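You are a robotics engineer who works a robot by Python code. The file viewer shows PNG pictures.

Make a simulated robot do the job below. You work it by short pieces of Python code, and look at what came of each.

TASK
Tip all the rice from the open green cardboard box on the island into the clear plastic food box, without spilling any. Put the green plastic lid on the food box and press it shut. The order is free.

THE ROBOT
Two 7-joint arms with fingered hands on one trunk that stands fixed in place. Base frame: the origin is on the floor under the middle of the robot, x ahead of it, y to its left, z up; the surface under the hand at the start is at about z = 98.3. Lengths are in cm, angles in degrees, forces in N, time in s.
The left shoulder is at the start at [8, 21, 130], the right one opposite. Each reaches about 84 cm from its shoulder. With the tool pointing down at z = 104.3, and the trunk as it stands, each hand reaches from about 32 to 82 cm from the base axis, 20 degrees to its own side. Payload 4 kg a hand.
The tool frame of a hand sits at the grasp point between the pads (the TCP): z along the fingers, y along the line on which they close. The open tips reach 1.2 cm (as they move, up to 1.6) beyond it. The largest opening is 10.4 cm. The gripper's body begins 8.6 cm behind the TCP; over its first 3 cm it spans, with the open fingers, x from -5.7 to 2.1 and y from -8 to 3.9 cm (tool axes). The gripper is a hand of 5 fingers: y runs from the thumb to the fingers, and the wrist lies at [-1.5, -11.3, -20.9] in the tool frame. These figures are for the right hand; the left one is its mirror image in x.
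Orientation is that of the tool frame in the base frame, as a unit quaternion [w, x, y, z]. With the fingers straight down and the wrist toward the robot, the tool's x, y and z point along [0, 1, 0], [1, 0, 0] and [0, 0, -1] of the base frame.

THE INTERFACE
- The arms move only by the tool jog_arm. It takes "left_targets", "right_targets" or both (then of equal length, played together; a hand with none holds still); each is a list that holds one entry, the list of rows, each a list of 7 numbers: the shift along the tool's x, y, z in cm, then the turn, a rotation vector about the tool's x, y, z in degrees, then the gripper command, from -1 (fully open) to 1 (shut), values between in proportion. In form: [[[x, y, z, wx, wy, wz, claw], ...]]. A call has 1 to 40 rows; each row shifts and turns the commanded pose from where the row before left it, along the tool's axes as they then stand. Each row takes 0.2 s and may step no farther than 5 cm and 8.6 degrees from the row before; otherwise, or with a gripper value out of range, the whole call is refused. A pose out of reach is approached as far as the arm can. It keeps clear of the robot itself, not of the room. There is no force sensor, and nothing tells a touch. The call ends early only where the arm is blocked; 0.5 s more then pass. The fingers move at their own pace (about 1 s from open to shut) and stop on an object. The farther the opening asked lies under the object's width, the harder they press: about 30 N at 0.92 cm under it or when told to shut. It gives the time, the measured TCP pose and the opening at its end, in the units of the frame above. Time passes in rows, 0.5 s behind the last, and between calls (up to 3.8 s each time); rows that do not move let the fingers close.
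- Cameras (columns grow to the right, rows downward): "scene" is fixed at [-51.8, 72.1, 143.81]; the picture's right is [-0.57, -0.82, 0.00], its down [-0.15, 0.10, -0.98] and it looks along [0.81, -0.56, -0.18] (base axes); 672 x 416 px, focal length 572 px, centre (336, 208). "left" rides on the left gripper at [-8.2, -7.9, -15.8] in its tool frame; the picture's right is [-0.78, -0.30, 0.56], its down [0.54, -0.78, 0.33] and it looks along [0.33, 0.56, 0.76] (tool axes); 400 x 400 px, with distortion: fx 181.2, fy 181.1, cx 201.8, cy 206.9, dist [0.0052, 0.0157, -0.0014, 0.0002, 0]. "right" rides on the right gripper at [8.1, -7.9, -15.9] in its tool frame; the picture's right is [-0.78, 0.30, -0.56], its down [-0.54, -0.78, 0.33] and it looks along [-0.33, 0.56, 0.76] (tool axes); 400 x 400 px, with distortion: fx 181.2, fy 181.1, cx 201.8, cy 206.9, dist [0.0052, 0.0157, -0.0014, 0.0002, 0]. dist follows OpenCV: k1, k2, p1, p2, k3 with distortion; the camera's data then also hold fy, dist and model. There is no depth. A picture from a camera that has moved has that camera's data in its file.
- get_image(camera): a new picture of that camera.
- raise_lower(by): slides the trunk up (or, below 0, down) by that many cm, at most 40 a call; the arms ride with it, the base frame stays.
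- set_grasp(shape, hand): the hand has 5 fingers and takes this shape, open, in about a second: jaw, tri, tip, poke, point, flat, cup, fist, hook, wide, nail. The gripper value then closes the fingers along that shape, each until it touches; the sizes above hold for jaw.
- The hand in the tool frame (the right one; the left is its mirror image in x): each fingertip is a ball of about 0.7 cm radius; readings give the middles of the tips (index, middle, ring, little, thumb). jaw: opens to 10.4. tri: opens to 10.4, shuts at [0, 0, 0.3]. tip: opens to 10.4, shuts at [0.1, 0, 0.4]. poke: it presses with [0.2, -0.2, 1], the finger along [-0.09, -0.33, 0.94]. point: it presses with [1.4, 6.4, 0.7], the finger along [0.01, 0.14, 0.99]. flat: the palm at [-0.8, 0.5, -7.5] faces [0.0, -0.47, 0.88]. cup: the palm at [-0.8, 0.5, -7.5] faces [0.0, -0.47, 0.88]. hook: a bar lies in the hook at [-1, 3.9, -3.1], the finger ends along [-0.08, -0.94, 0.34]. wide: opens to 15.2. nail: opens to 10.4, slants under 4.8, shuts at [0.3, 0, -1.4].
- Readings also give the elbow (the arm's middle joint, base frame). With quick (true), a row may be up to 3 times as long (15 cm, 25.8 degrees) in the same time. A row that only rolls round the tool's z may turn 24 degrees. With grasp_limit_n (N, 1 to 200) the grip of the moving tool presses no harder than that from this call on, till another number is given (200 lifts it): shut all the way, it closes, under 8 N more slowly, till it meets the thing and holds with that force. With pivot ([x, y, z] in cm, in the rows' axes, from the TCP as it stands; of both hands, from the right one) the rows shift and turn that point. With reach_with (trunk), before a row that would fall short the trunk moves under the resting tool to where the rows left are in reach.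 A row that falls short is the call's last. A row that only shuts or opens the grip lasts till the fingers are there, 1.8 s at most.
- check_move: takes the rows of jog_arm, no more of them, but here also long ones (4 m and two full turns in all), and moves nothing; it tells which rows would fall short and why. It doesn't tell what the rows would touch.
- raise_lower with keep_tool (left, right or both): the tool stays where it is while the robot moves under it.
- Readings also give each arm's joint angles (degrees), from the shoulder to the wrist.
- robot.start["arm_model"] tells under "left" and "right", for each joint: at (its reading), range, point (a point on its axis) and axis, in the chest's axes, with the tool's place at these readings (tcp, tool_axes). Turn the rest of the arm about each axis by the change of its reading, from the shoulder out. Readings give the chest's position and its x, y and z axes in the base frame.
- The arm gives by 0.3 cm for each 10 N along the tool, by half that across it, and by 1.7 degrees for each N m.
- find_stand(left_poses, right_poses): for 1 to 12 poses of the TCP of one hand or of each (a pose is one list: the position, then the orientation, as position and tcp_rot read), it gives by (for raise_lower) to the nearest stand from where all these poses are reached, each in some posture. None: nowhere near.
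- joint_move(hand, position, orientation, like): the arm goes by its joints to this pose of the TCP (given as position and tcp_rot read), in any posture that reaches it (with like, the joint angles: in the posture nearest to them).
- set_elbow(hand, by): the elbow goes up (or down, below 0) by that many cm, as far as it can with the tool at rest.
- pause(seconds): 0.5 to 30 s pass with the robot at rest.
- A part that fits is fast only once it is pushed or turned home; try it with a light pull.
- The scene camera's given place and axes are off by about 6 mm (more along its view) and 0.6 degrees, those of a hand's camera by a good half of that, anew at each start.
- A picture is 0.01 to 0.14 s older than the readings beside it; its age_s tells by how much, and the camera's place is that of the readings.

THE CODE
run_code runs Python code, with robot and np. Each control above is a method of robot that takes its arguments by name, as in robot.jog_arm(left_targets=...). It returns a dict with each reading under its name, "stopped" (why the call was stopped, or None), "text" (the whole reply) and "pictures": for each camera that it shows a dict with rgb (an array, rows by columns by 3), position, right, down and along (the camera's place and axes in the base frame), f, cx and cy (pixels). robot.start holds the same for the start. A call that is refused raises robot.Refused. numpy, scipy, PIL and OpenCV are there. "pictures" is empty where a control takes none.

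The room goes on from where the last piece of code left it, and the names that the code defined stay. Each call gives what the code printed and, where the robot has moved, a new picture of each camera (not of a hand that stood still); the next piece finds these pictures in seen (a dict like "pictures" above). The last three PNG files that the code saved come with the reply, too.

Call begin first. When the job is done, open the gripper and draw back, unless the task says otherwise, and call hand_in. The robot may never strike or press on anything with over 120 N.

Request:
begin()

```text
The code runs in /workdir/runs/start0.
t: 0.0
left_position: [46.2, 37.35, 133.64]
left_tcp_rot: [0.001, 0.707, 0.708, -0.001]
left_opening: 10.37
left_shape: jaw
left_fingertips: [[-0.61, 5.8, 0.33], [1.16, 5.85, 0.37], [2.78, 6.04, -0.03], [4.29, 5.67, -1.87], [-0.01, -5.93, 0.24]]
left_joint angles: [59.6, 90.8, -29.8, 88.4, 70.2, -115.4, 15.2]
left_elbow: [22.1, 47.42, 128.67]
right_position: [57.37, -5.17, 140.5]
right_tcp_rot: [0.0, 0.707, 0.707, -0.001]
right_opening: 10.36
right_shape: jaw
right_fingertips: [[0.58, 5.76, 0.26], [-1.19, 5.96, 0.41], [-2.85, 5.93, -0.02], [-4.33, 5.75, -1.95], [-0.01, -5.89, 0.21]]
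right_joint angles: [0.0, 106.9, -36.4, 55.9, 38.1, -115.6, 33.0]
right_elbow: [36.9, -22.16, 137.32]
trunk travel left (down, up): [-67.5, 16.5]
chest position: [0.34, 0.2, 129.96]
chest axes: [[1.0, 0.0004, -0.0029], [-0.0004, 1.0, -0.0012], [0.0029, 0.0012, 1.0]]
at 0 s; pictures: scene, right, left
```

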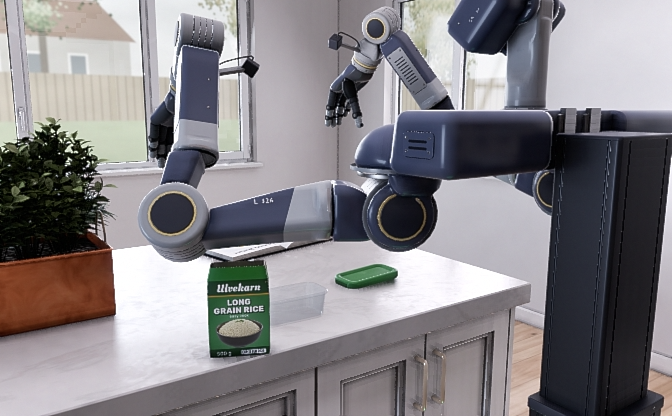

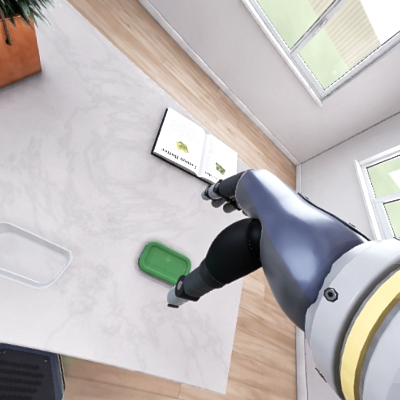

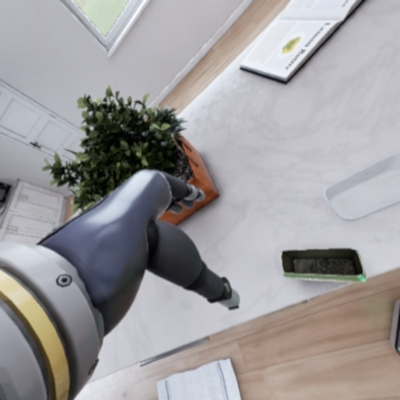

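```python
import numpy as np, cv2
from PIL import Image
print(robot.start.keys())
for k,p in robot.start['pictures'].items():
    print(k,{a:(b if a!='rgb' else b.shape) for a,b in p.items()})
print(robot.start['arm_model'])
print(robot.start['text'])
def save(p,name,scale=2,crop=None):
    im=Image.fromarray(p['rgb'] if isinstance(p,dict) else p)
    if crop: im=im.crop(crop)
    im=im.resize((int(im.width*scale),int(im.height*scale)),Image.BICUBIC)
    im.save(name)
P0=robot.start['pictures']
save(P0['scene'],'a.png',4,(180,220,440,380))
save(P0['left'],'b.png',2.5)
save(P0['right'],'c.png',2.5)
```

```text
dict_keys(['stopped', 'text', 't', 'left_position', 'left_tcp_rot', 'left_opening', 'left_shape', 'left_fingertips', 'left_joint angles', 'left_elbow', 'right_position', 'right_tcp_rot', 'right_opening', 'right_shape', 'right_fingertips', 'right_joint angles', 'right_elbow', 'trunk travel left (down, up)', 'chest position', 'chest axes', 'pictures', 'arm_model'])
scene {'position': array([-51.8 ,  72.1 , 143.81]), 'right': array([-0.5652, -0.825 ,  0.    ]), 'down': array([-0.1504,  0.103 , -0.9832]), 'along': array([ 0.8111, -0.5557, -0.1823]), 'f': 571.5, 'cx': 336.0, 'cy': 208.0, 'age_s': 0.136, 'rgb': (416, 672, 3)}
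right {'position': array([ 49.57,   2.94, 156.57]), 'right': array([ 0.2955, -0.7761,  0.5571]), 'down': array([-0.7774, -0.5344, -0.332 ]), 'along': array([ 0.5553, -0.335 , -0.7613]), 'f': 181.2, 'cx': 201.8, 'cy': 206.9, 'fy': 181.1, 'dist': array([ 0.0052,  0.0157, -0.0014,  0.0002,  0.    ]), 'model': 'radial', 'age_s': 0.138, 'rgb': (400, 400, 3)}
left {'position': array([ 38.38,  29.01, 149.57]), 'right': array([-0.2955, -0.7765, -0.5566]), 'down': array([-0.778 ,  0.5337, -0.3315]), 'along': array([ 0.5545,  0.3351, -0.7618]), 'f': 181.2, 'cx': 201.8, 'cy': 206.9, 'fy': 181.1, 'dist': array([ 0.0052,  0.0157, -0.0014,  0.0002,  0.    ]), 'model': 'radial', 'age_s': 0.119, 'rgb': (400, 400, 3)}
{'left': {'at': [59.64, 90.78, -29.75, 88.41, 70.17, -115.44, 15.22], 'range': [[-107.0, 107.0], [-66.0, 124.0], [-147.0, 147.0], [2.0, 147.0], [-164.0, 164.0], [-115.0, 115.0], [-172.0, 172.0]], 'point': [[7.6, 20.84, 7.06], [7.62, 20.85, 0.06], [12.17, 28.62, 0.2], [21.94, 47.26, -1.2], [25.12, 43.23, 7.16], [33.96, 38.38, 24.89], [38.2, 38.39, 19.32]], 'axis': [[-0.0029, -0.0012, 1.0], [0.8629, -0.5054, 0.0019], [-0.5053, -0.8628, -0.0161], [0.754, -0.4324, -0.4945], [-0.4335, 0.2381, -0.8691], [-0.2084, -0.9648, -0.1603], [-0.6055, -0.0014, 0.7958]], 'slides': [False, False, False, False, False, False, False], 'tcp': [45.4, 36.91, 4.02], 'tool_axes': [[-0.0005, 1.0, 0.0014], [1.0, 0.0005, 0.0047], [0.0047, 0.0014, -1.0]]}, 'right': {'at': [-0.03, 106.86, -36.39, 55.93, 38.1, -115.59, 33.03], 'range': [[-107.0, 107.0], [-66.0, 124.0], [-147.0, 147.0], [2.0, 147.0], [-164.0, 164.0], [-115.0, 115.0], [-172.0, 172.0]], 'point': [[7.6, -21.16, 7.01], [7.62, -21.15, 0.01], [16.23, -21.15, 2.64], [36.78, -22.33, 7.25], [38.2, -16.96, 15.33], [45.13, -6.95, 31.69], [49.37, -6.94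, 26.12]], 'axis': [[0.0029, 0.0012, -1.0], [0.0005, -1.0, -0.0012], [0.9562, 0.0001, 0.2928], [-0.1733, -0.8058, 0.5663], [0.3401, 0.4907, 0.8022], [0.4339, -0.8387, 0.329], [0.6055, 0.0011, -0.7958]], 'slides': [False, False, False, False, False, False, False], 'tcp': [56.58, -5.42, 10.83], 'tool_axes': [[-0.0002, 1.0, 0.0013], [1.0, 0.0002, 0.0046], [0.0046, 0.0013, -1.0]]}}
t: 0.0
left_position: [46.2, 37.35, 133.64]
left_tcp_rot: [0.001, 0.707, 0.708, -0.001]
left_opening: 10.37
left_shape: jaw
left_fingertips: [[-0.61, 5.8, 0.33], [1.16, 5.85, 0.37], [2.78, 6.04, -0.03], [4.29, 5.67, -1.87], [-0.01, -5.93, 0.24]]
left_joint angles: [59.6, 90.8, -29.8, 88.4, 70.2, -115.4, 15.2]
left_elbow: [22.1, 47.42, 128.67]
right_position: [57.37, -5.17, 140.5]
right_tcp_rot: [0.0, 0.707, 0.707, -0.001]
right_opening: 10.36
right_shape: jaw
right_fingertips: [[0.58, 5.76, 0.26], [-1.19, 5.96, 0.41], [-2.85, 5.93, -0.02], [-4.33, 5.75, -1.95], [-0.01, -5.89, 0.21]]
right_joint angles: [0.0, 106.9, -36.4, 55.9, 38.1, -115.6, 33.0]
right_elbow: [36.9, -22.16, 137.32]
trunk travel left (down, up): [-67.5, 16.5]
chest position: [0.34, 0.2, 129.96]
chest axes: [[1.0, 0.0004, -0.0029], [-0.0004, 1.0, -0.0012], [0.0029, 0.0012, 1.0]]
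at 0 s; pictures: a.png, b.png, c.png
```

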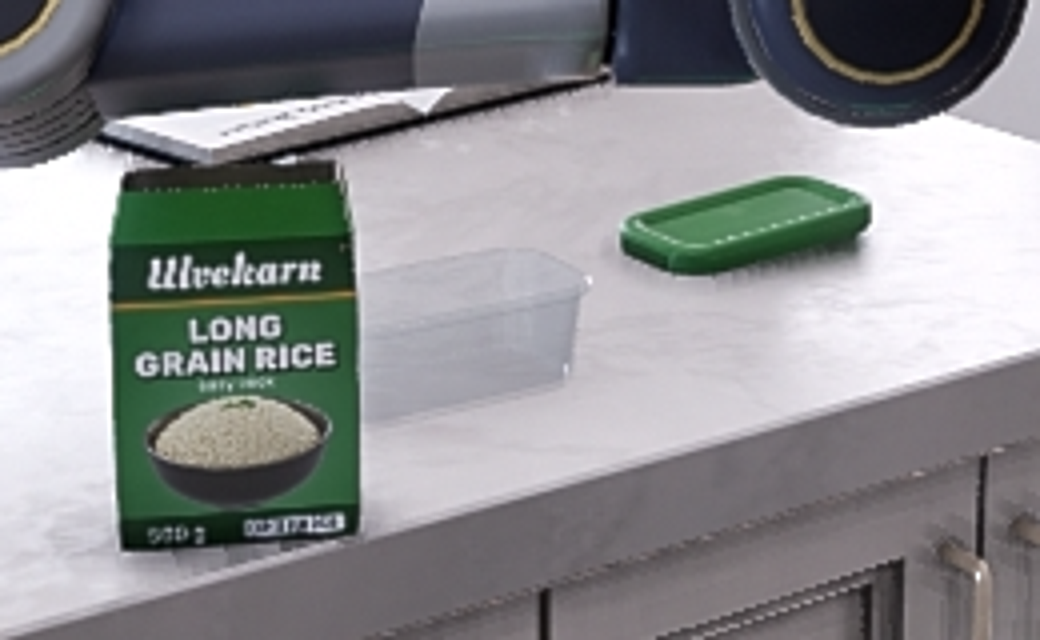

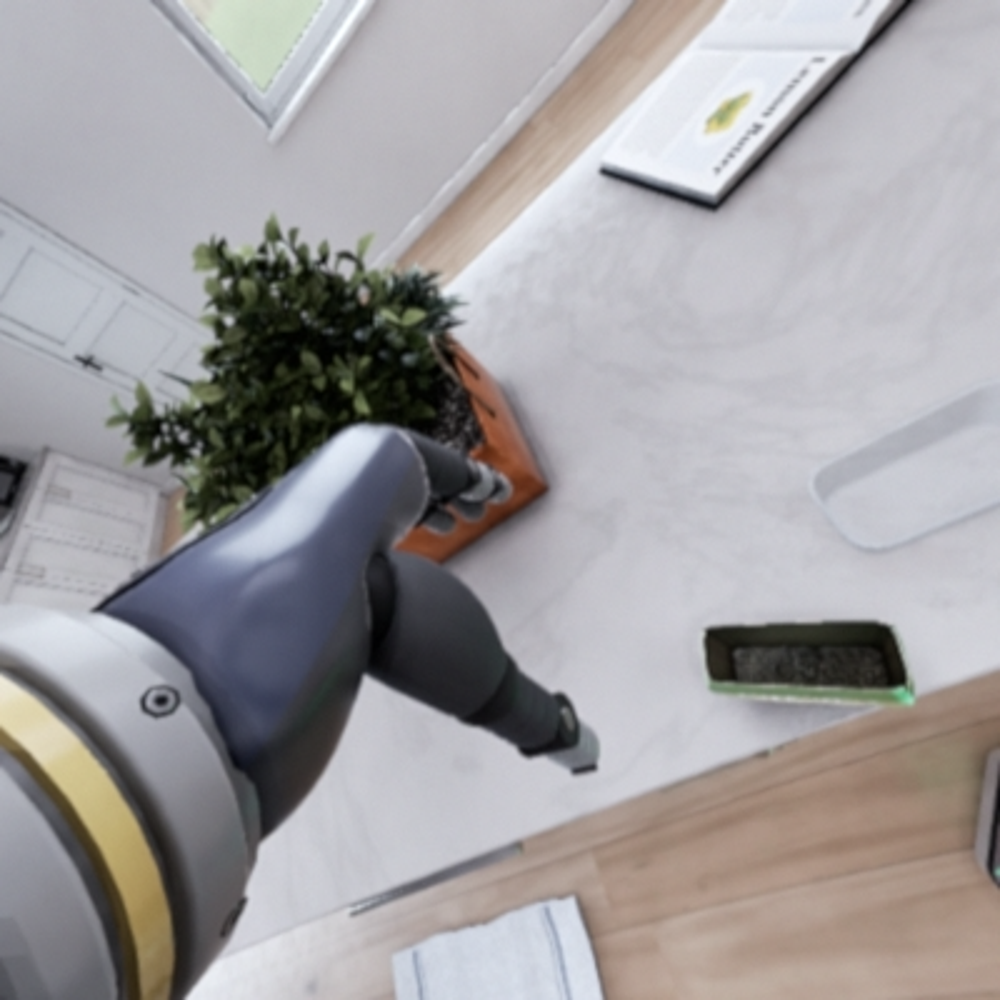

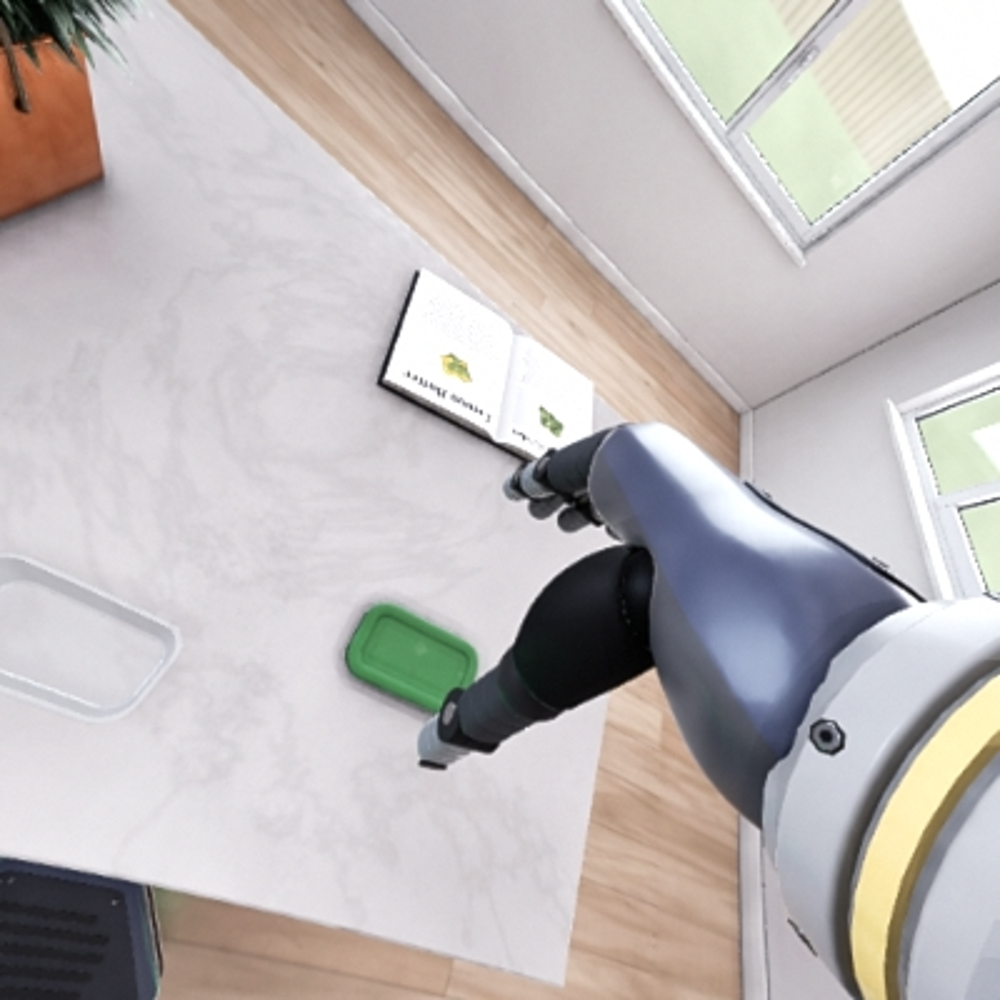

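```python
from scipy.spatial.transform import Rotation as Rot
np.set_printoptions(precision=2,suppress=True)
def Kd(p):
    return np.array([[p['f'],0,p['cx']],[0,p.get('fy',p['f']),p['cy']],[0,0,1.]]), np.array(p.get('dist',np.zeros(5)),float)
def Rc(p): return np.array([p['right'],p['down'],p['along']],float)
def ray(p,uv):
    K,d=Kd(p)
    n=cv2.undistortPoints(np.array([[uv]],float),K,d)[0,0]
    v=Rc(p).T@np.array([n[0],n[1],1.]); return np.array(p['position'],float),v/np.linalg.norm(v)
def onz(p,uv,z):
    o,v=ray(p,uv); return o+v*(z-o[2])/v[2]
def proj(p,X):
    X=np.atleast_2d(np.array(X,float)); K,d=Kd(p)
    C=(X-np.array(p['position']))@Rc(p).T
    x=C[:,0]/C[:,2]; y=C[:,1]/C[:,2]; r2=x*x+y*y
    rad=1+d[0]*r2+d[1]*r2*r2+d[4]*r2**3
    xd=x*rad+2*d[2]*x*y+d[3]*(r2+2*x*x); yd=y*rad+d[2]*(r2+2*y*y)+2*d[3]*x*y
    out=np.stack([K[0,0]*xd+K[0,2],K[1,1]*yd+K[1,2]],1)
    out[C[:,2]<0.1]=-1e4
    return out
def tri(obs):
    A=np.zeros((3,3));b=np.zeros(3)
    for p,uv in obs:
        o,v=ray(p,uv); M=np.eye(3)-np.outer(v,v); A+=M;b+=M@o
    X=np.linalg.solve(A,b)
    return X,[float(np.linalg.norm(proj(p,X)[0]-np.array(uv))) for p,uv in obs]
def topview(p,z,xr,yr,s=10,grid=5):
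    # up = +x, left=+y
    xs=np.arange(xr[1],xr[0],-1/s); ys=np.arange(yr[1],yr[0],-1/s)
    X,Y=np.meshgrid(xs,ys,indexing='ij')
    uv=proj(p,np.stack([X.ravel(),Y.ravel(),np.full(X.size,z)],1)).reshape(X.shape+(2,)).astype(np.float32)
    im=cv2.remap(p['rgb'],uv[...,0],uv[...,1],cv2.INTER_CUBIC)
    if grid:
        ov=im.copy()
        for x in np.arange(np.ceil(xr[0]/grid)*grid,xr[1],grid):
            r=int(round((xr[1]-x)*s)); cv2.line(ov,(0,r),(im.shape[1],r),(0,120,255),1); cv2.putText(im,'%g'%x,(2,r-2),0,0.4,(255,0,0),1);cv2.putText(ov,'%g'%x,(2,r-2),0,0.4,(255,0,0),1)
        for y in np.arange(np.ceil(yr[0]/grid)*grid,yr[1],grid):
            c=int(round((yr[1]-y)*s)); cv2.line(ov,(c,0),(c,im.shape[0]),(0,120,255),1); cv2.putText(im,'%g'%y,(c+2,12),0,0.4,(255,0,0),1);cv2.putText(ov,'%g'%y,(c+2,12),0,0.4,(255,0,0),1)
        im=cv2.addWeighted(im,0.7,ov,0.3,0)
    return im
ZT=98.3
for n,k in zip('abc',['scene','left','right']):
    Image.fromarray(topview(P0[k],ZT,(20,100),(-45,65),9)).save(n+'.png')
S=P0['scene']
for uv in [(210,357.5),(270,354)]: print(onz(S,uv,ZT))
```

```text
[41.02 36.18 98.3 ]
[36.18 26.52 98.3 ]
at 0 s; pictures: a.png, b.png, c.png
```

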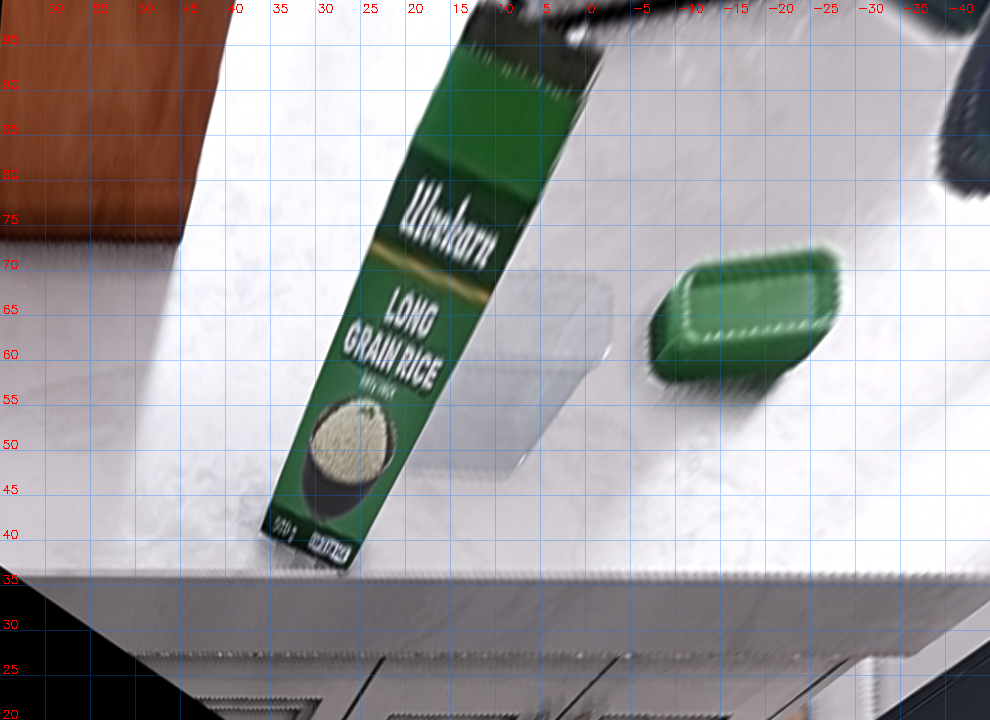

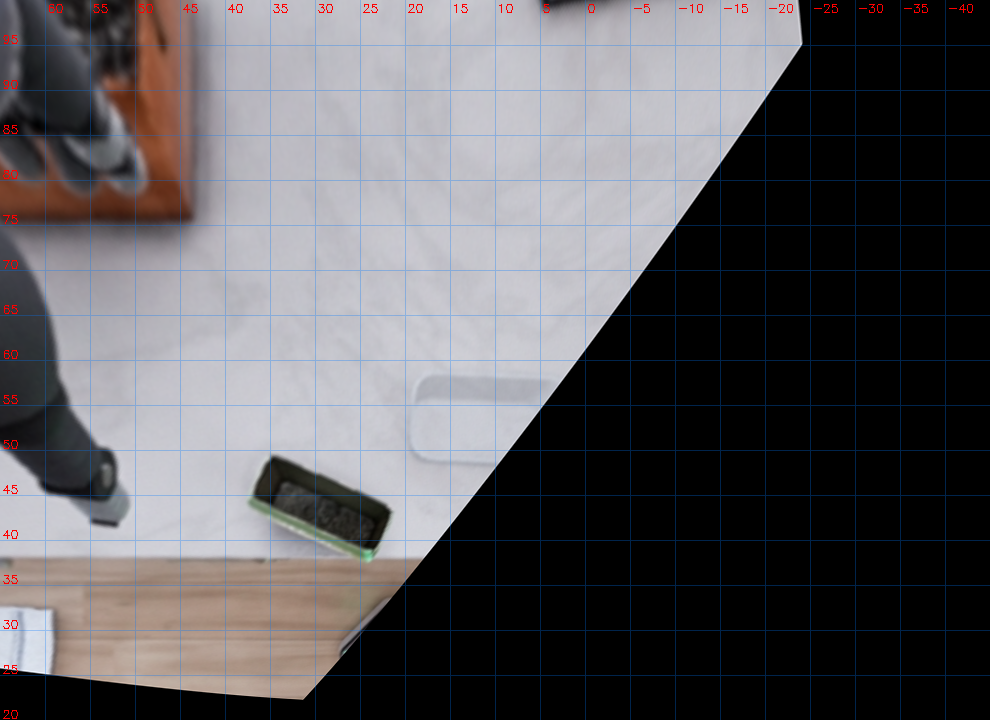

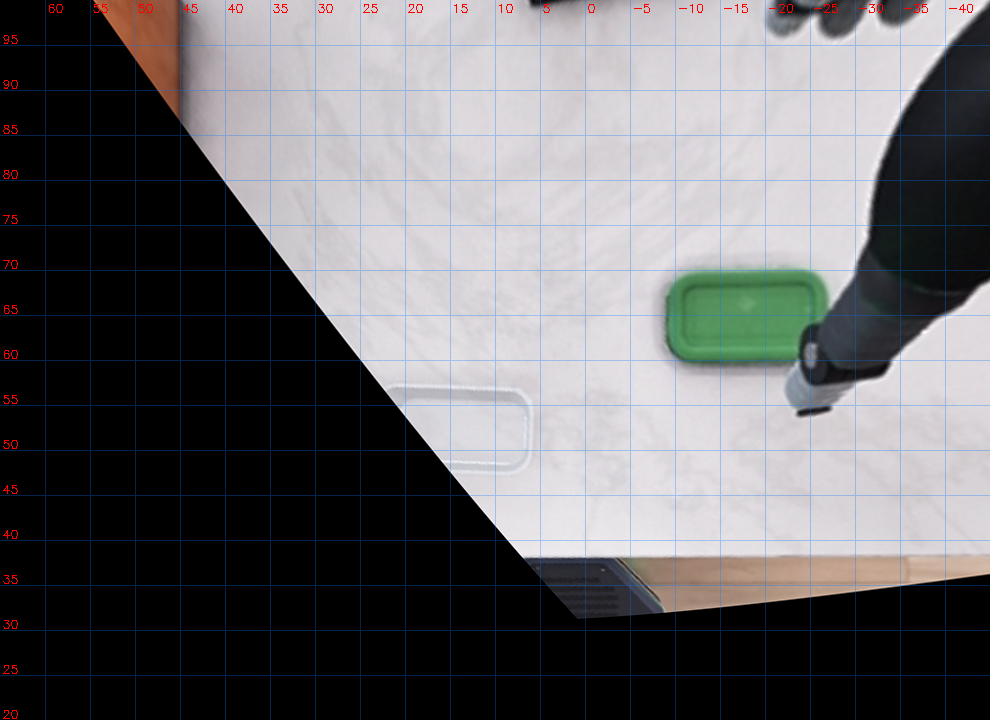

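```python
def q2R(q): return Rot.from_quat([q[1],q[2],q[3],q[0]]).as_matrix()
def R2q(R):
    q=Rot.from_matrix(R).as_quat(); return [float(q[3]),float(q[0]),float(q[1]),float(q[2])]
def rv(axis,deg): 
    a=np.array(axis,float); return Rot.from_rotvec(a/np.linalg.norm(a)*np.radians(deg)).as_matrix()
RD=np.array([[0,1,0],[1,0,0],[0,0,-1.]]).T
last=robot.start
grip={'left':-1.,'right':-1.}
def meas(h,r=None):
    r=r or last
    return np.array(r[h+'_position'],float),q2R(r[h+'_tcp_rot'])
cmd={h:meas(h) for h in ('left','right')}
def sync(h): cmd[h]=meas(h)
def interp(a,b,cm=2.5,deg=6,n=None):
    (p0,R0),(p1,R1)=a,b
    p0=np.array(p0,float);p1=np.array(p1,float)
    w=Rot.from_matrix(R0.T@R1).as_rotvec()
    if n is None: n=max(1,int(np.ceil(max(np.linalg.norm(p1-p0)/cm,np.degrees(np.linalg.norm(w))/deg)-1e-6)))
    return [(p0+(p1-p0)*i/n,R0@Rot.from_rotvec(w*i/n).as_matrix()) for i in range(1,n+1)]
def rows_of(start,poses,g):
    rows=[];p,R=start
    gs=g if hasattr(g,'__len__') else [g]*len(poses)
    for (p1,R1),gg in zip(poses,gs):
        rows.append([float(v) for v in list(R.T@(np.array(p1)-p))+list(np.degrees(Rot.from_matrix(R.T@R1).as_rotvec()))+[gg]])
        p,R=np.array(p1),R1
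    return rows
def show(h,r=None):
    r=r or last
    p,R=meas(h,r); e=np.degrees(np.linalg.norm(Rot.from_matrix(cmd[h][1].T@R).as_rotvec()))
    print(h,'t',r['t'],'p',p,'err',p-cmd[h][0],'%.1fdeg'%e,'open',r[h+'_opening'],'q',r[h+'_joint angles'],'elbow',r[h+'_elbow'],'stopped',r['stopped'])
def play(h,poses,g=None,verbose=True,**kw):
    global last
    if g is None: g=grip[h]
    gs=list(g) if hasattr(g,'__len__') else [g]*len(poses)
    for i in range(0,len(poses),40):
        ch=poses[i:i+40]
        rows=rows_of(cmd[h],ch,gs[i:i+40])
        last=robot.jog_arm(**{h+'_targets':[rows]},**kw)
        cmd[h]=(np.array(ch[-1][0],float),ch[-1][1]); grip[h]=gs[i:i+40][-1]
        if last['stopped']:
            print('STOPPED',last['text']); show(h); sync(h); return False
    if verbose: show(h)
    return True
def goto(h,p=None,R=None,g=None,cm=2.5,deg=6,**kw):
    p=cmd[h][0] if p is None else np.array(p,float); R=cmd[h][1] if R is None else R
    return play(h,interp(cmd[h],(p,R),cm,deg),g,**kw)
def check(h,poses,start=None):
    rows=rows_of(start or cmd[h],poses,grip[h])
    r=robot.check_move(**{h+'_targets':[rows]}); print(r['text']); return r
def pic(c): return robot.get_image(camera=c)['pictures'][c]
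check('right',[(np.array([60,-12,128.]),RD)])
check('left',[(np.array([50,42,130.]),RD)])
```

```text
every row is in reach
right fingertips at the last pose, as now bent (base frame): [[65.7, -11.5, 127.7], [65.8, -13.2, 127.6], [65.8, -14.9, 128.0], [65.6, -16.4, 129.9], [54.0, -12.1, 127.8]]
every row is in reach
left fingertips at the last pose, as now bent (base frame): [[55.6, 41.1, 129.8], [55.7, 42.8, 129.7], [55.8, 44.5, 130.1], [55.5, 46.0, 132.0], [43.9, 41.7, 129.9]]
at 0 s; pictures: scene
```

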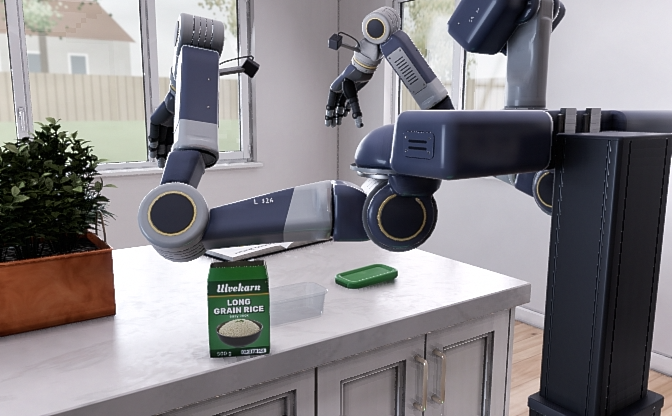

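```python
views=[]
goto('right',[54,4,122],RD)
p=pic('right');views.append(p);save(p,'a.png',2.5)
goto('right',[63,-24,114],RD)
p=pic('right');views.append(p);save(p,'b.png',2.5)
```

```text
right t 3.0 p [ 53.83   3.96 121.99] err [-0.17 -0.04 -0.01] 0.2deg open 10.36 q [2.8, 89.6, -63.3, 80.7, 47.9, -103.1, 63.6] elbow [37.72, -24.16, 129.8] stopped None
right t 6.7 p [ 63.03 -23.9  114.09] err [0.03 0.1  0.09] 0.1deg open 10.36 q [39.8, 75.8, -60.7, 78.8, 50.5, -82.1, 27.7] elbow [28.93, -40.87, 122.09] stopped None
at 7 s; pictures: scene, right, a.png, b.png
```

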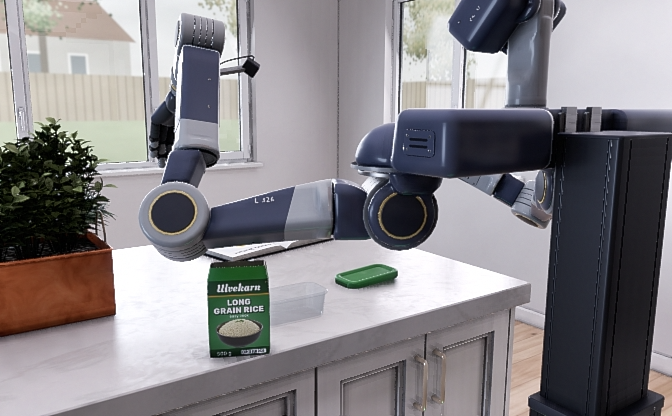

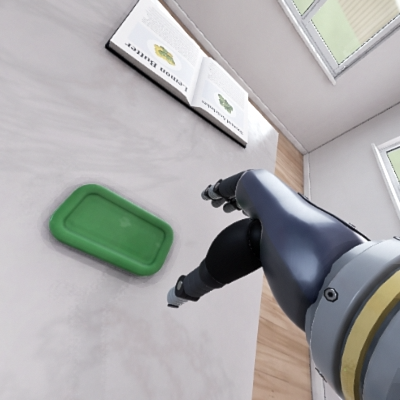

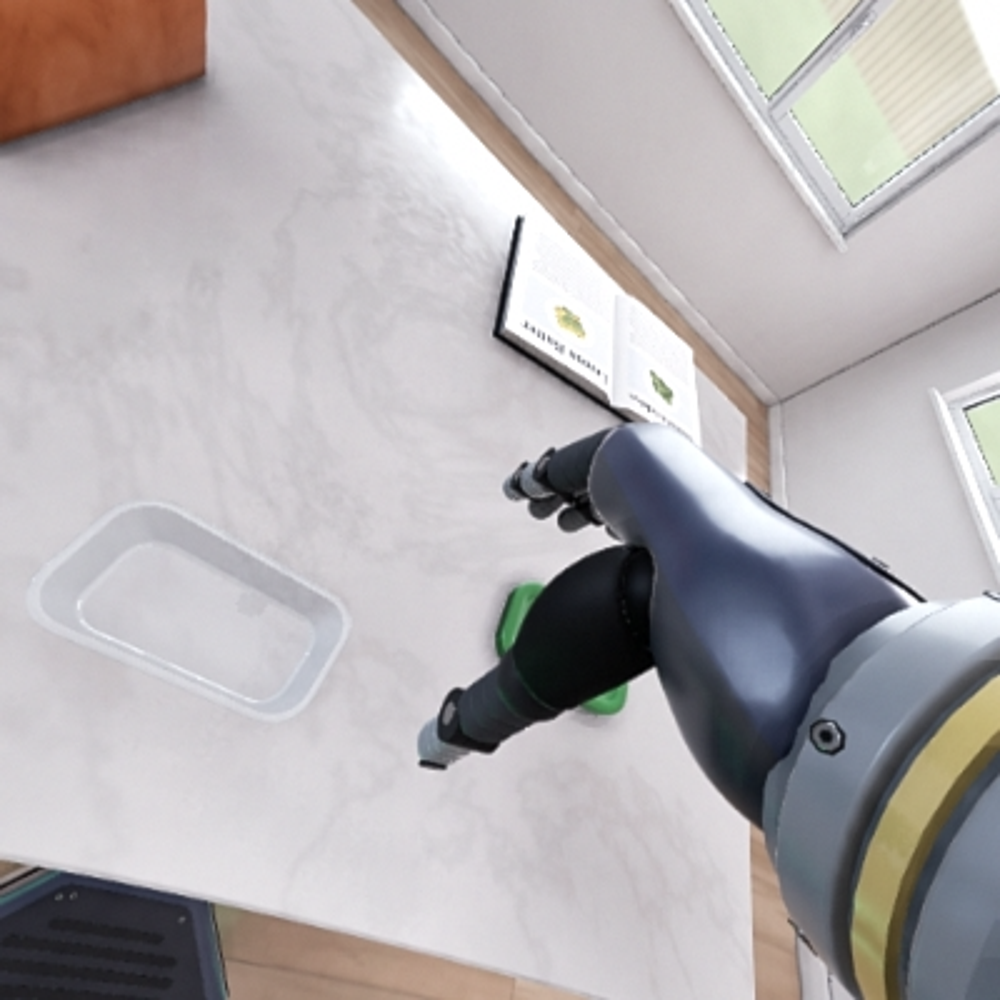

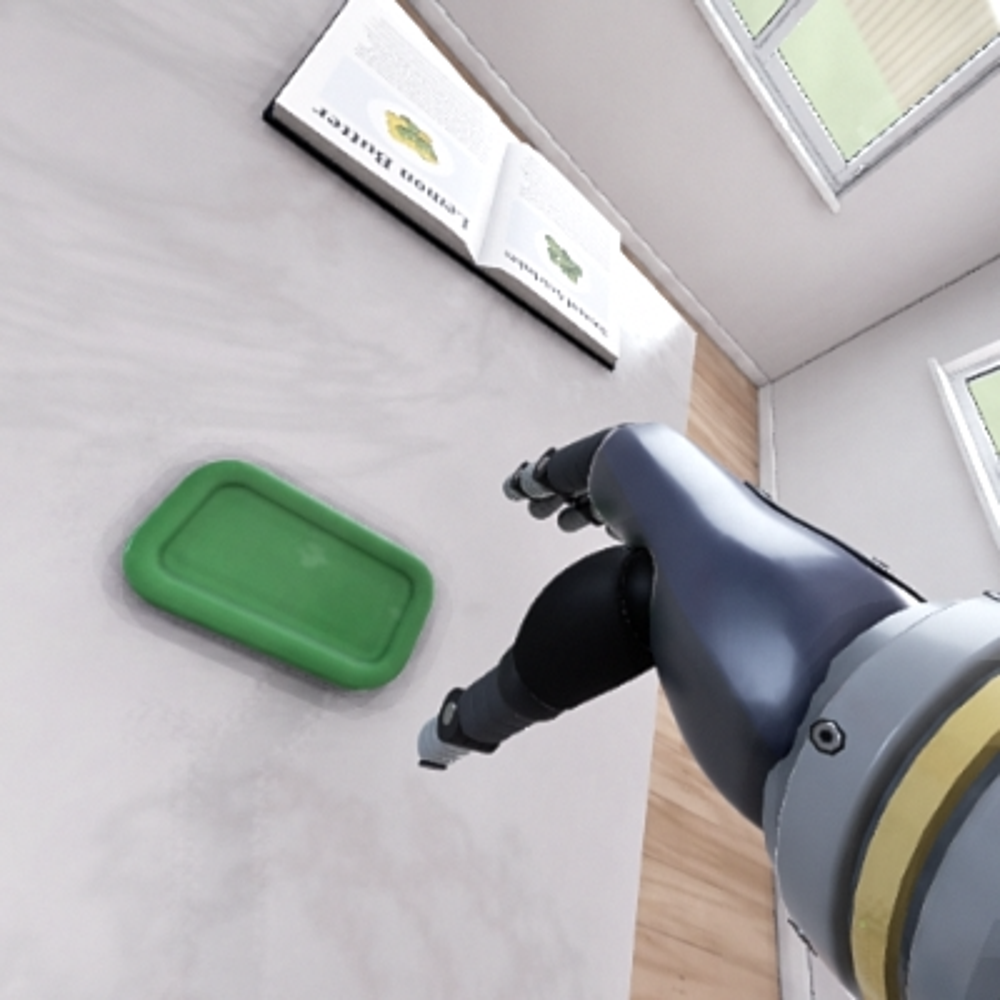

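```python
def RZ(d): return rv([0,0,1],d)
def RY(d): return rv([0,1,0],d)
def RX(d): return rv([1,0,0],d)
T=[([62,-22,112],RZ(45)@RD),([60,-8,112],RZ(60)@RY(-25)@RD),([58,4,113],RZ(30)@RD),([52,-6,113],RZ(60)@RY(-45)@RD)]
for i,(pp,R) in enumerate(T):
    r=robot.check_move(right_targets=[rows_of(cmd['right'],[(np.array(pp,float),R)],-1)])
    print(r['text'][:200])
    if 'every row' in r['text']:
        goto('right',pp,R)
        p=pic('right');views.append(p)
Image.fromarray(np.vstack([np.hstack([v['rgb'] for v in views[-4:-2]]),np.hstack([v['rgb'] for v in views[-2:]])])).resize((1400,1400),Image.BICUBIC).save('a.png')
```

```text
every row is in reach
right fingertips at the last pose, as now bent (base frame): [[65.6, -17.5, 111.7], [66.9, -18.6, 111.6], [68.1, -19.8, 112.0], [69.0, -21.0, 113.9], [57.7, -26.2, 111.7]]
right t 8.7 p [ 61.98 -21.89 111.92] err [-0.02  0.11 -0.08] 0.2deg open 10.36 q [39.4, 73.6, -55.7, 67.1, 76.4, -79.8, -26.8] elbow [28.86, -39.84, 120.27] stopped None
every row is in reach
right fingertips at the last pose, as now bent (base frame): [[62.1, -3.0, 114.2], [63.6, -3.8, 114.1], [65.0, -4.8, 114.5], [65.8, -6.4, 116.1], [57.3, -12.5, 109.3]]
right t 10.9 p [ 59.94  -8.14 111.64] err [-0.06 -0.14 -0.36] 0.2deg open 10.36 q [36.1, 56.8, -51.6, 79.1, 83.8, -63.7, -39.6] elbow [26.59, -36.42, 112.81] stopped None
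every row is in reach
right fingertips at the last pose, as now bent (base frame): [[62.6, 7.4, 112.7], [63.5, 6.0, 112.6], [64.4, 4.5, 113.0], [65.0, 3.1, 114.9], [52.8, 1.0, 112.8]]
right t 12.9 p [ 57.77   3.98 113.01] err [-0.23 -0.02  0.01] 0.2deg open 10.36 q [10.1, 76.3, -62.9, 77.4, 51.3, -79.5, 28.1] elbow [36.23, -27.7, 121.7] stopped None
every row is in reach
right fingertips at the last pose, as now bent (base frame): [[53.5, -2.0, 116.9], [55.1, -2.7, 116.9], [56.4, -3.8, 117.2], [57.0, -5.8, 118.4], [49.9, -9.5, 108.7]]
right t 15.2 p [ 51.77  -6.22 112.94] err [-0.23 -0.22 -0.06] 0.1deg open 10.36 q [55.3, 38.2, -63.2, 100.3, 93.0, -51.1, -49.3] elbow [16.51, -36.53, 105.91] stopped None
at 15 s; pictures: scene, right, a.png
```

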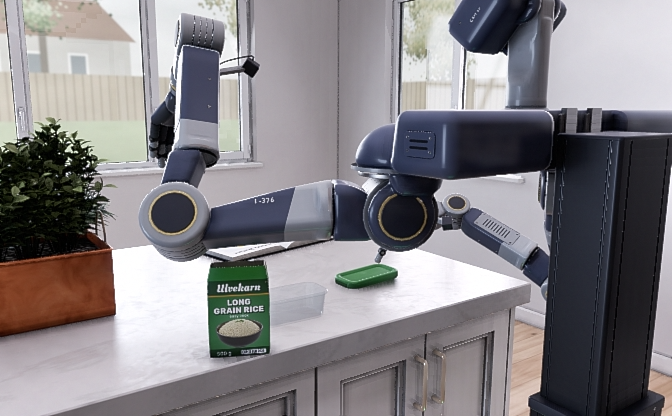

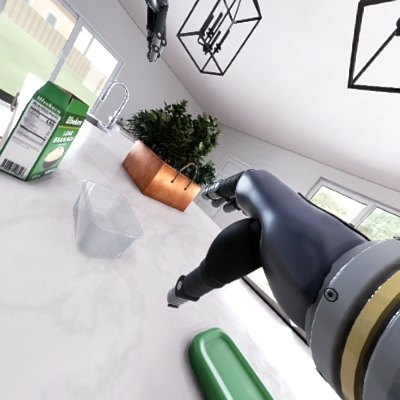

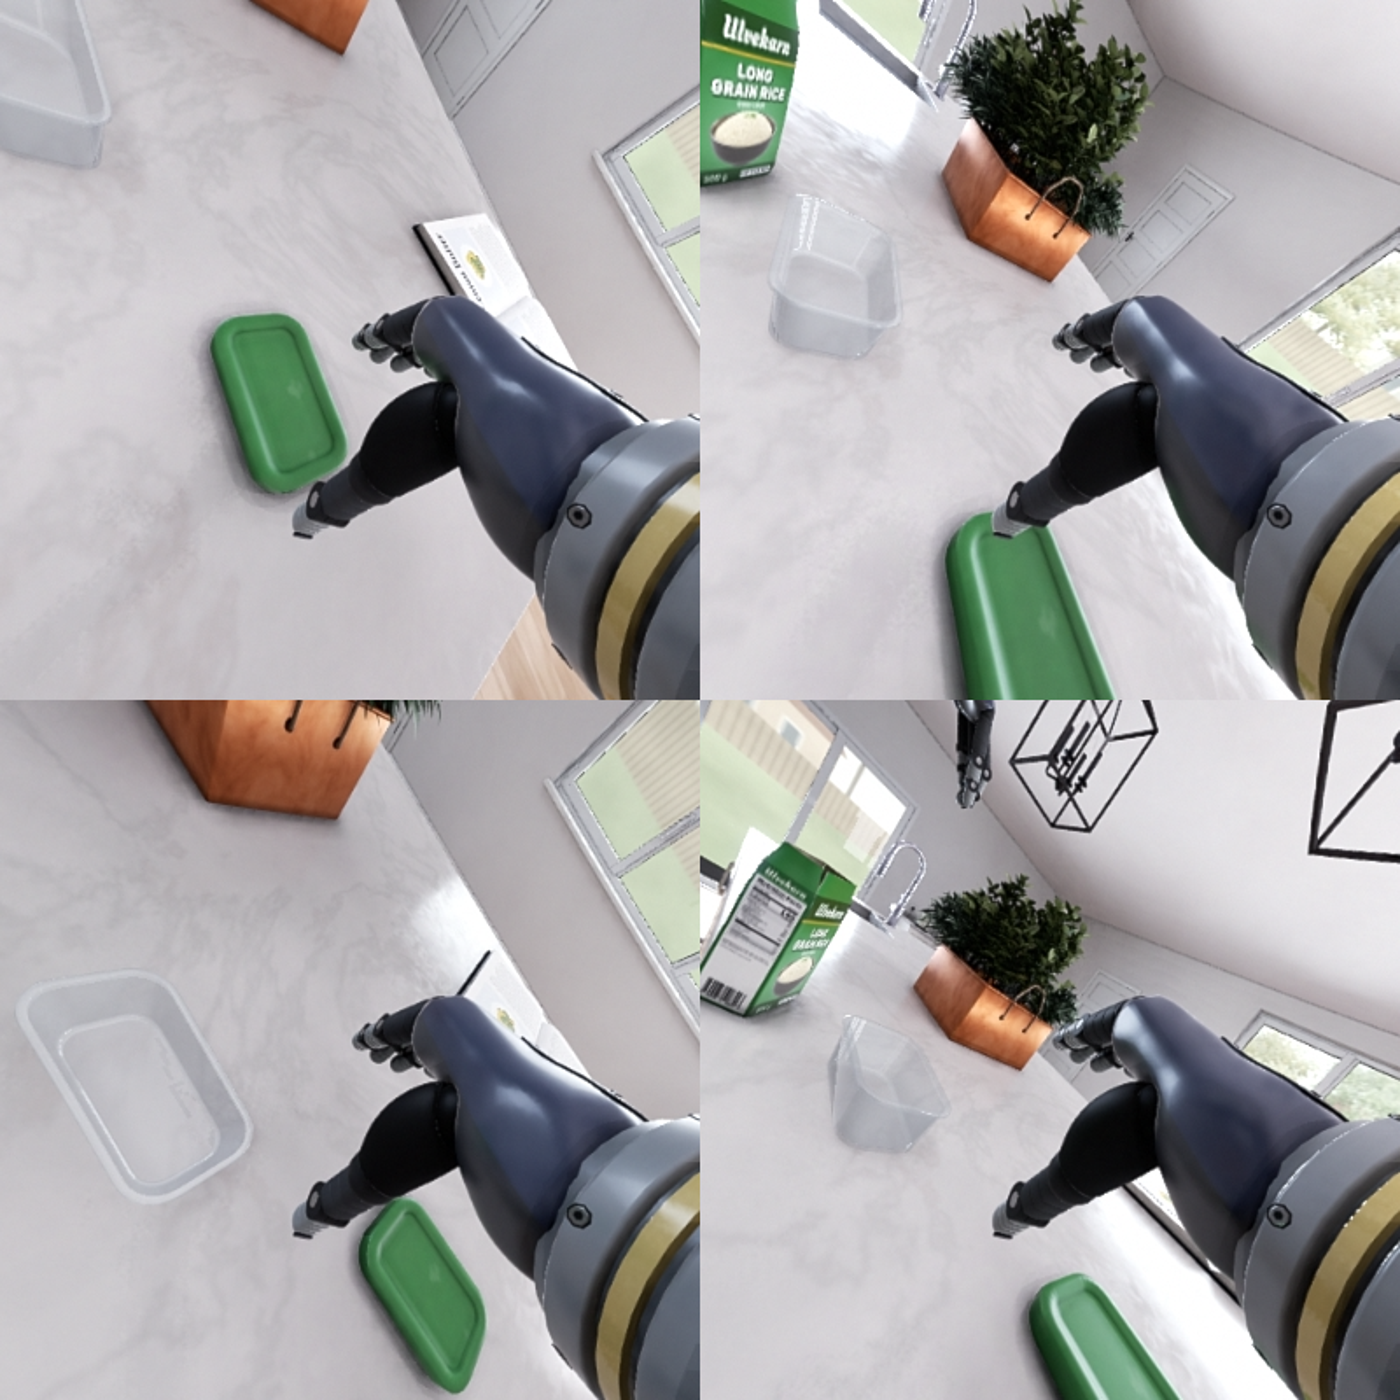

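```python
save(views[-1],'a.png',7,(0,60,150,270))
save(P0['left'],'b.png',9,(270,230,385,300))
save(P0['scene'],'c.png',8,(195,250,285,365))
```

```text
at 15 s; pictures: a.png, b.png, c.png
```

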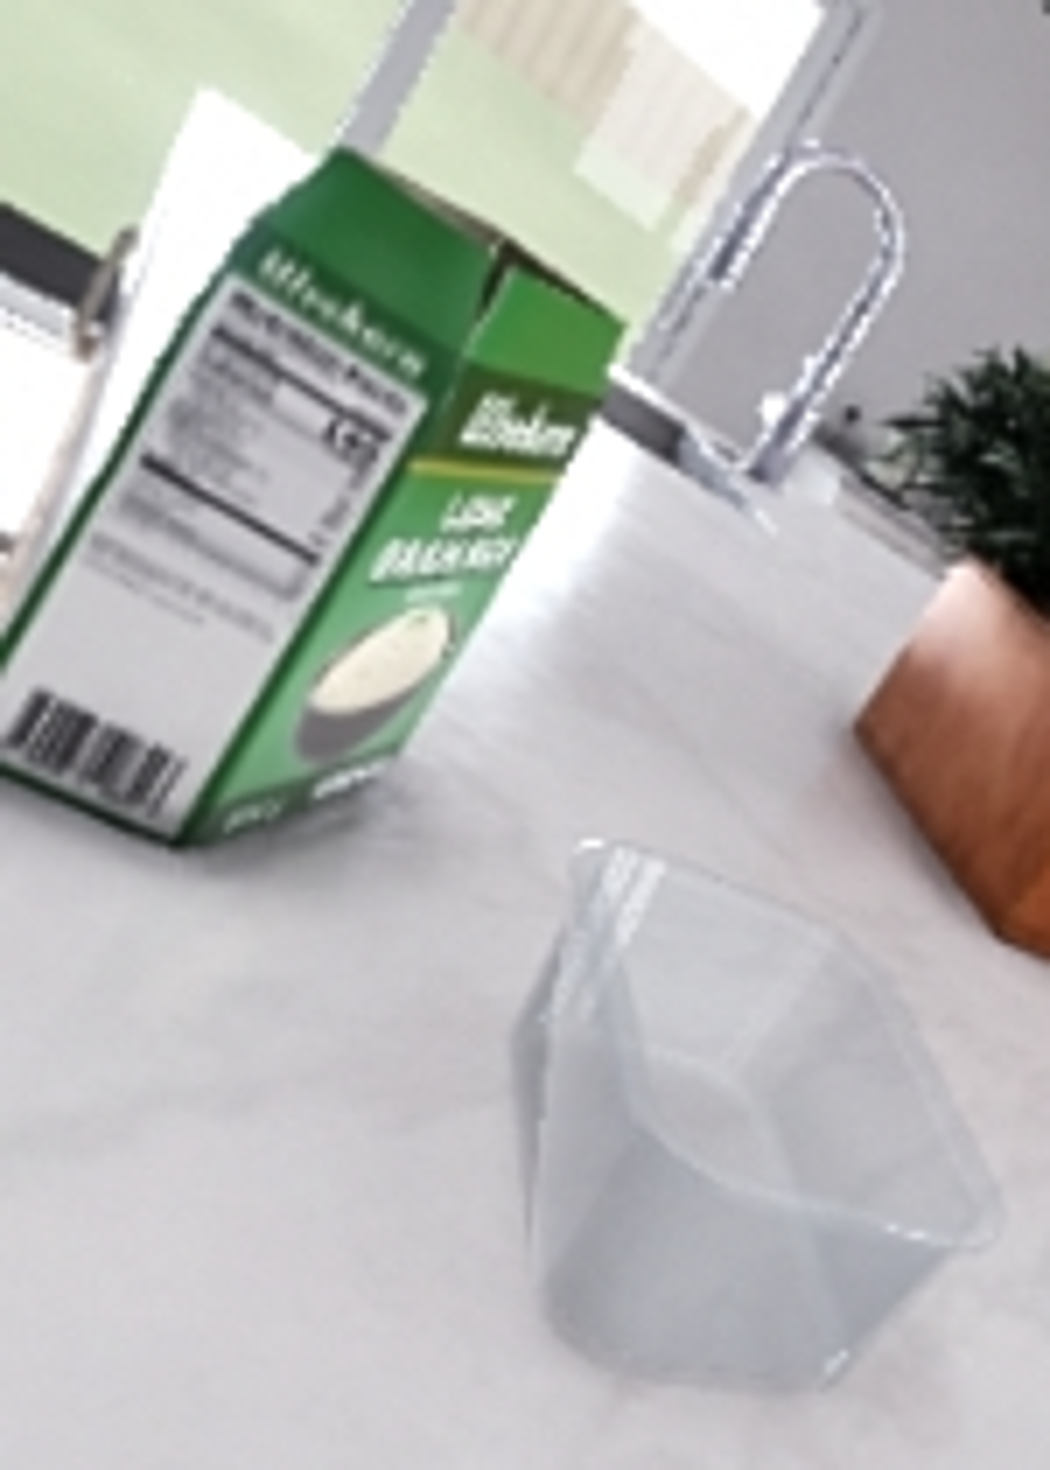

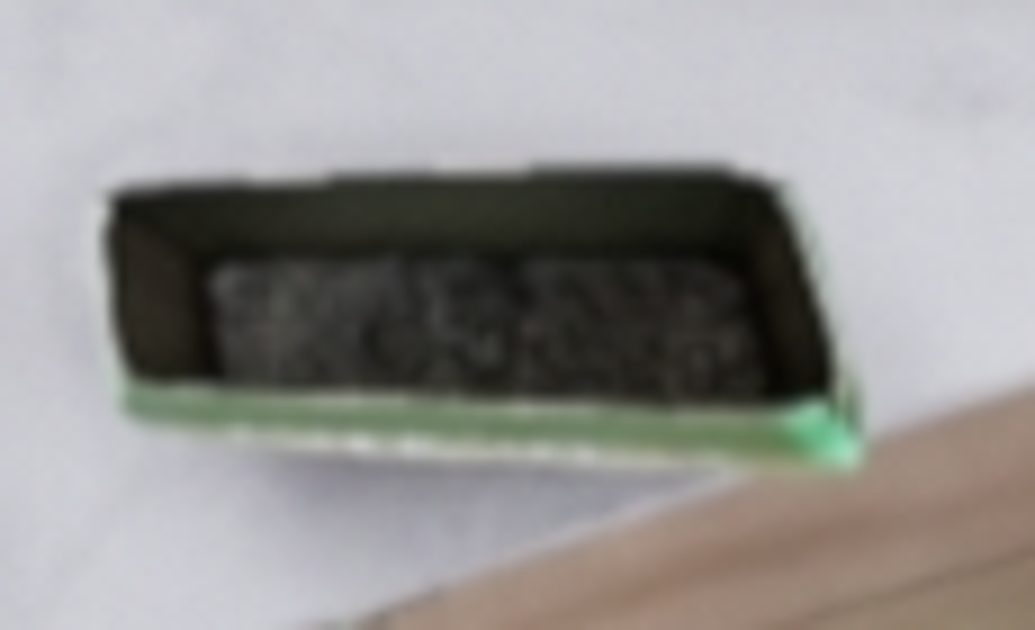

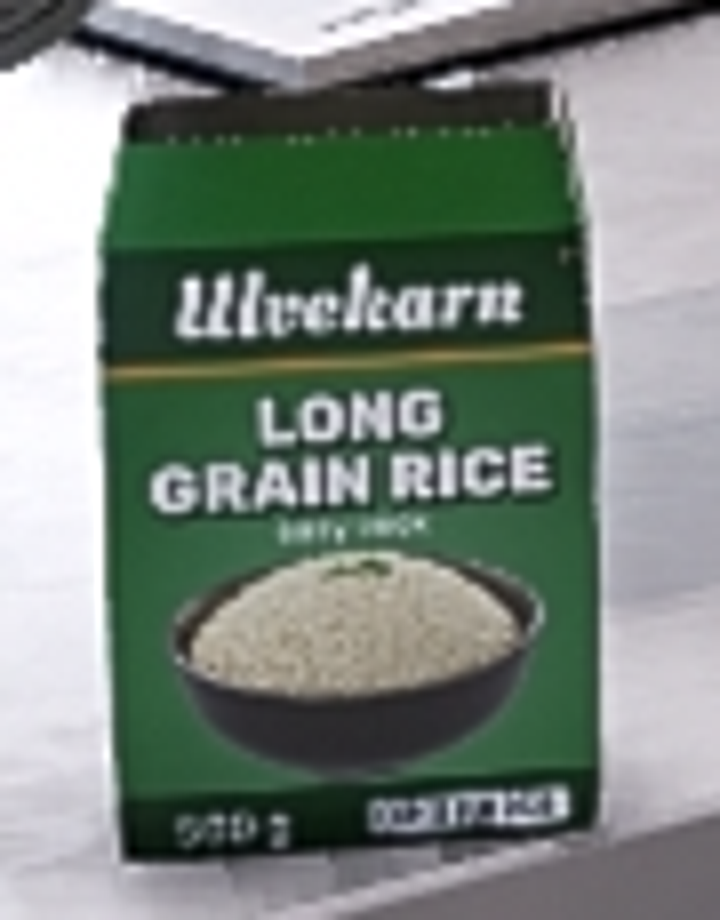

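```python
V=views[-1];L0=P0['left']
def c7(x,y): return (x/7-0.5,60+y/7-0.5)
def c9(x,y): return (270+x/9-0.5,230+y/9-0.5)
def c8(x,y): return (195+x/8-0.5,250+y/8-0.5)
print('bottom far-right',onz(V,c7(180,848),ZT),'far-left',onz(V,c7(400,765),ZT),'near right',onz(V,c7(-40,750),ZT))
print('top near right',tri([(V,c7(340,148)),(L0,c9(830,400)),(S,c8(560,125))]))
print('top near right',tri([(V,c7(340,148)),(L0,c9(830,400))]))
print('top far right',tri([(V,c7(505,255)),(L0,c9(760,175))]))
print('top far left',tri([(V,c7(627,325)),(L0,c9(112,192))]))
print('shoulder near right',tri([(V,c7(235,240)),(L0,c9(862,468))]))
AM=robot.start['arm_model']
def fk(h,q,chest=None,allp=False):
    m=AM[h]; Rr=np.eye(3); t=np.zeros(3); pts=[];axs=[]
    for i in range(7):
        a=np.array(m['axis'][i]);a=a/np.linalg.norm(a);pt=np.array(m['point'][i])
        pts.append(Rr@pt+t);axs.append(Rr@a)
        Ri=Rot.from_rotvec(a*np.radians(q[i]-m['at'][i])).as_matrix()
        t=t+Rr@(pt-Ri@pt); Rr=Rr@Ri
    c=np.array(chest if chest is not None else last['chest position'])
    p=Rr@np.array(m['tcp'])+t+c; R=Rr@np.array(m['tool_axes']).T
    if allp: return p,R,np.array(pts)+c,np.array(axs)
    return p,R
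print(fk('right',last['right_joint angles'],allp=True),meas('right'))
```

```text
bottom far-right [41.68 24.82 98.3 ] far-left [46.72 35.93 98.3 ] near right [37.86 26.4  98.3 ]
top near right (array([ 38.6 ,  25.7 , 115.01]), [3.2120121043166305, 2.6645576102713453, 3.0158617664957785])
top near right (array([ 38.59,  25.42, 115.47]), [1.355309271654331, 1.2163896862336383])
top far right (array([ 41.55,  24.19, 115.71]), [1.8819005445806212, 1.7729927750059842])
top far left (array([ 45.58,  32.86, 115.43]), [1.1291869764823843, 1.1063174149448847])
shoulder near right (array([ 37.76,  25.38, 112.5 ]), [0.06318625614764059, 0.013208249479843797])
(array([ 51.35,  -6.04, 113.25]), array([[-0.87,  0.35,  0.36],
       [ 0.5 ,  0.61,  0.61],
       [-0.  ,  0.71, -0.71]]), array([[  7.79, -20.94, 137.11],
       [  7.81, -20.93, 130.11],
       [ 11.  , -25.5 , 123.03],
       [ 16.57, -36.58, 105.98],
       [ 23.76, -32.75, 111.43],
       [ 41.22, -26.56, 119.96],
       [ 44.69, -20.56, 119.  ]]), array([[ 0.  ,  0.  , -1.  ],
       [-0.82, -0.57, -0.  ],
       [ 0.35, -0.51, -0.79],
       [ 0.03, -0.83,  0.55],
       [ 0.86,  0.3 ,  0.42],
       [ 0.51, -0.42, -0.75],
       [ 0.5 ,  0.86, -0.14]])) (array([ 51.77,  -6.22, 112.94]), array([[-0.87,  0.35,  0.35],
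       [ 0.5 ,  0.61,  0.61],
       [ 0.  ,  0.71, -0.71]]))
at 15 s; pictures: none, as the robot has not moved
```

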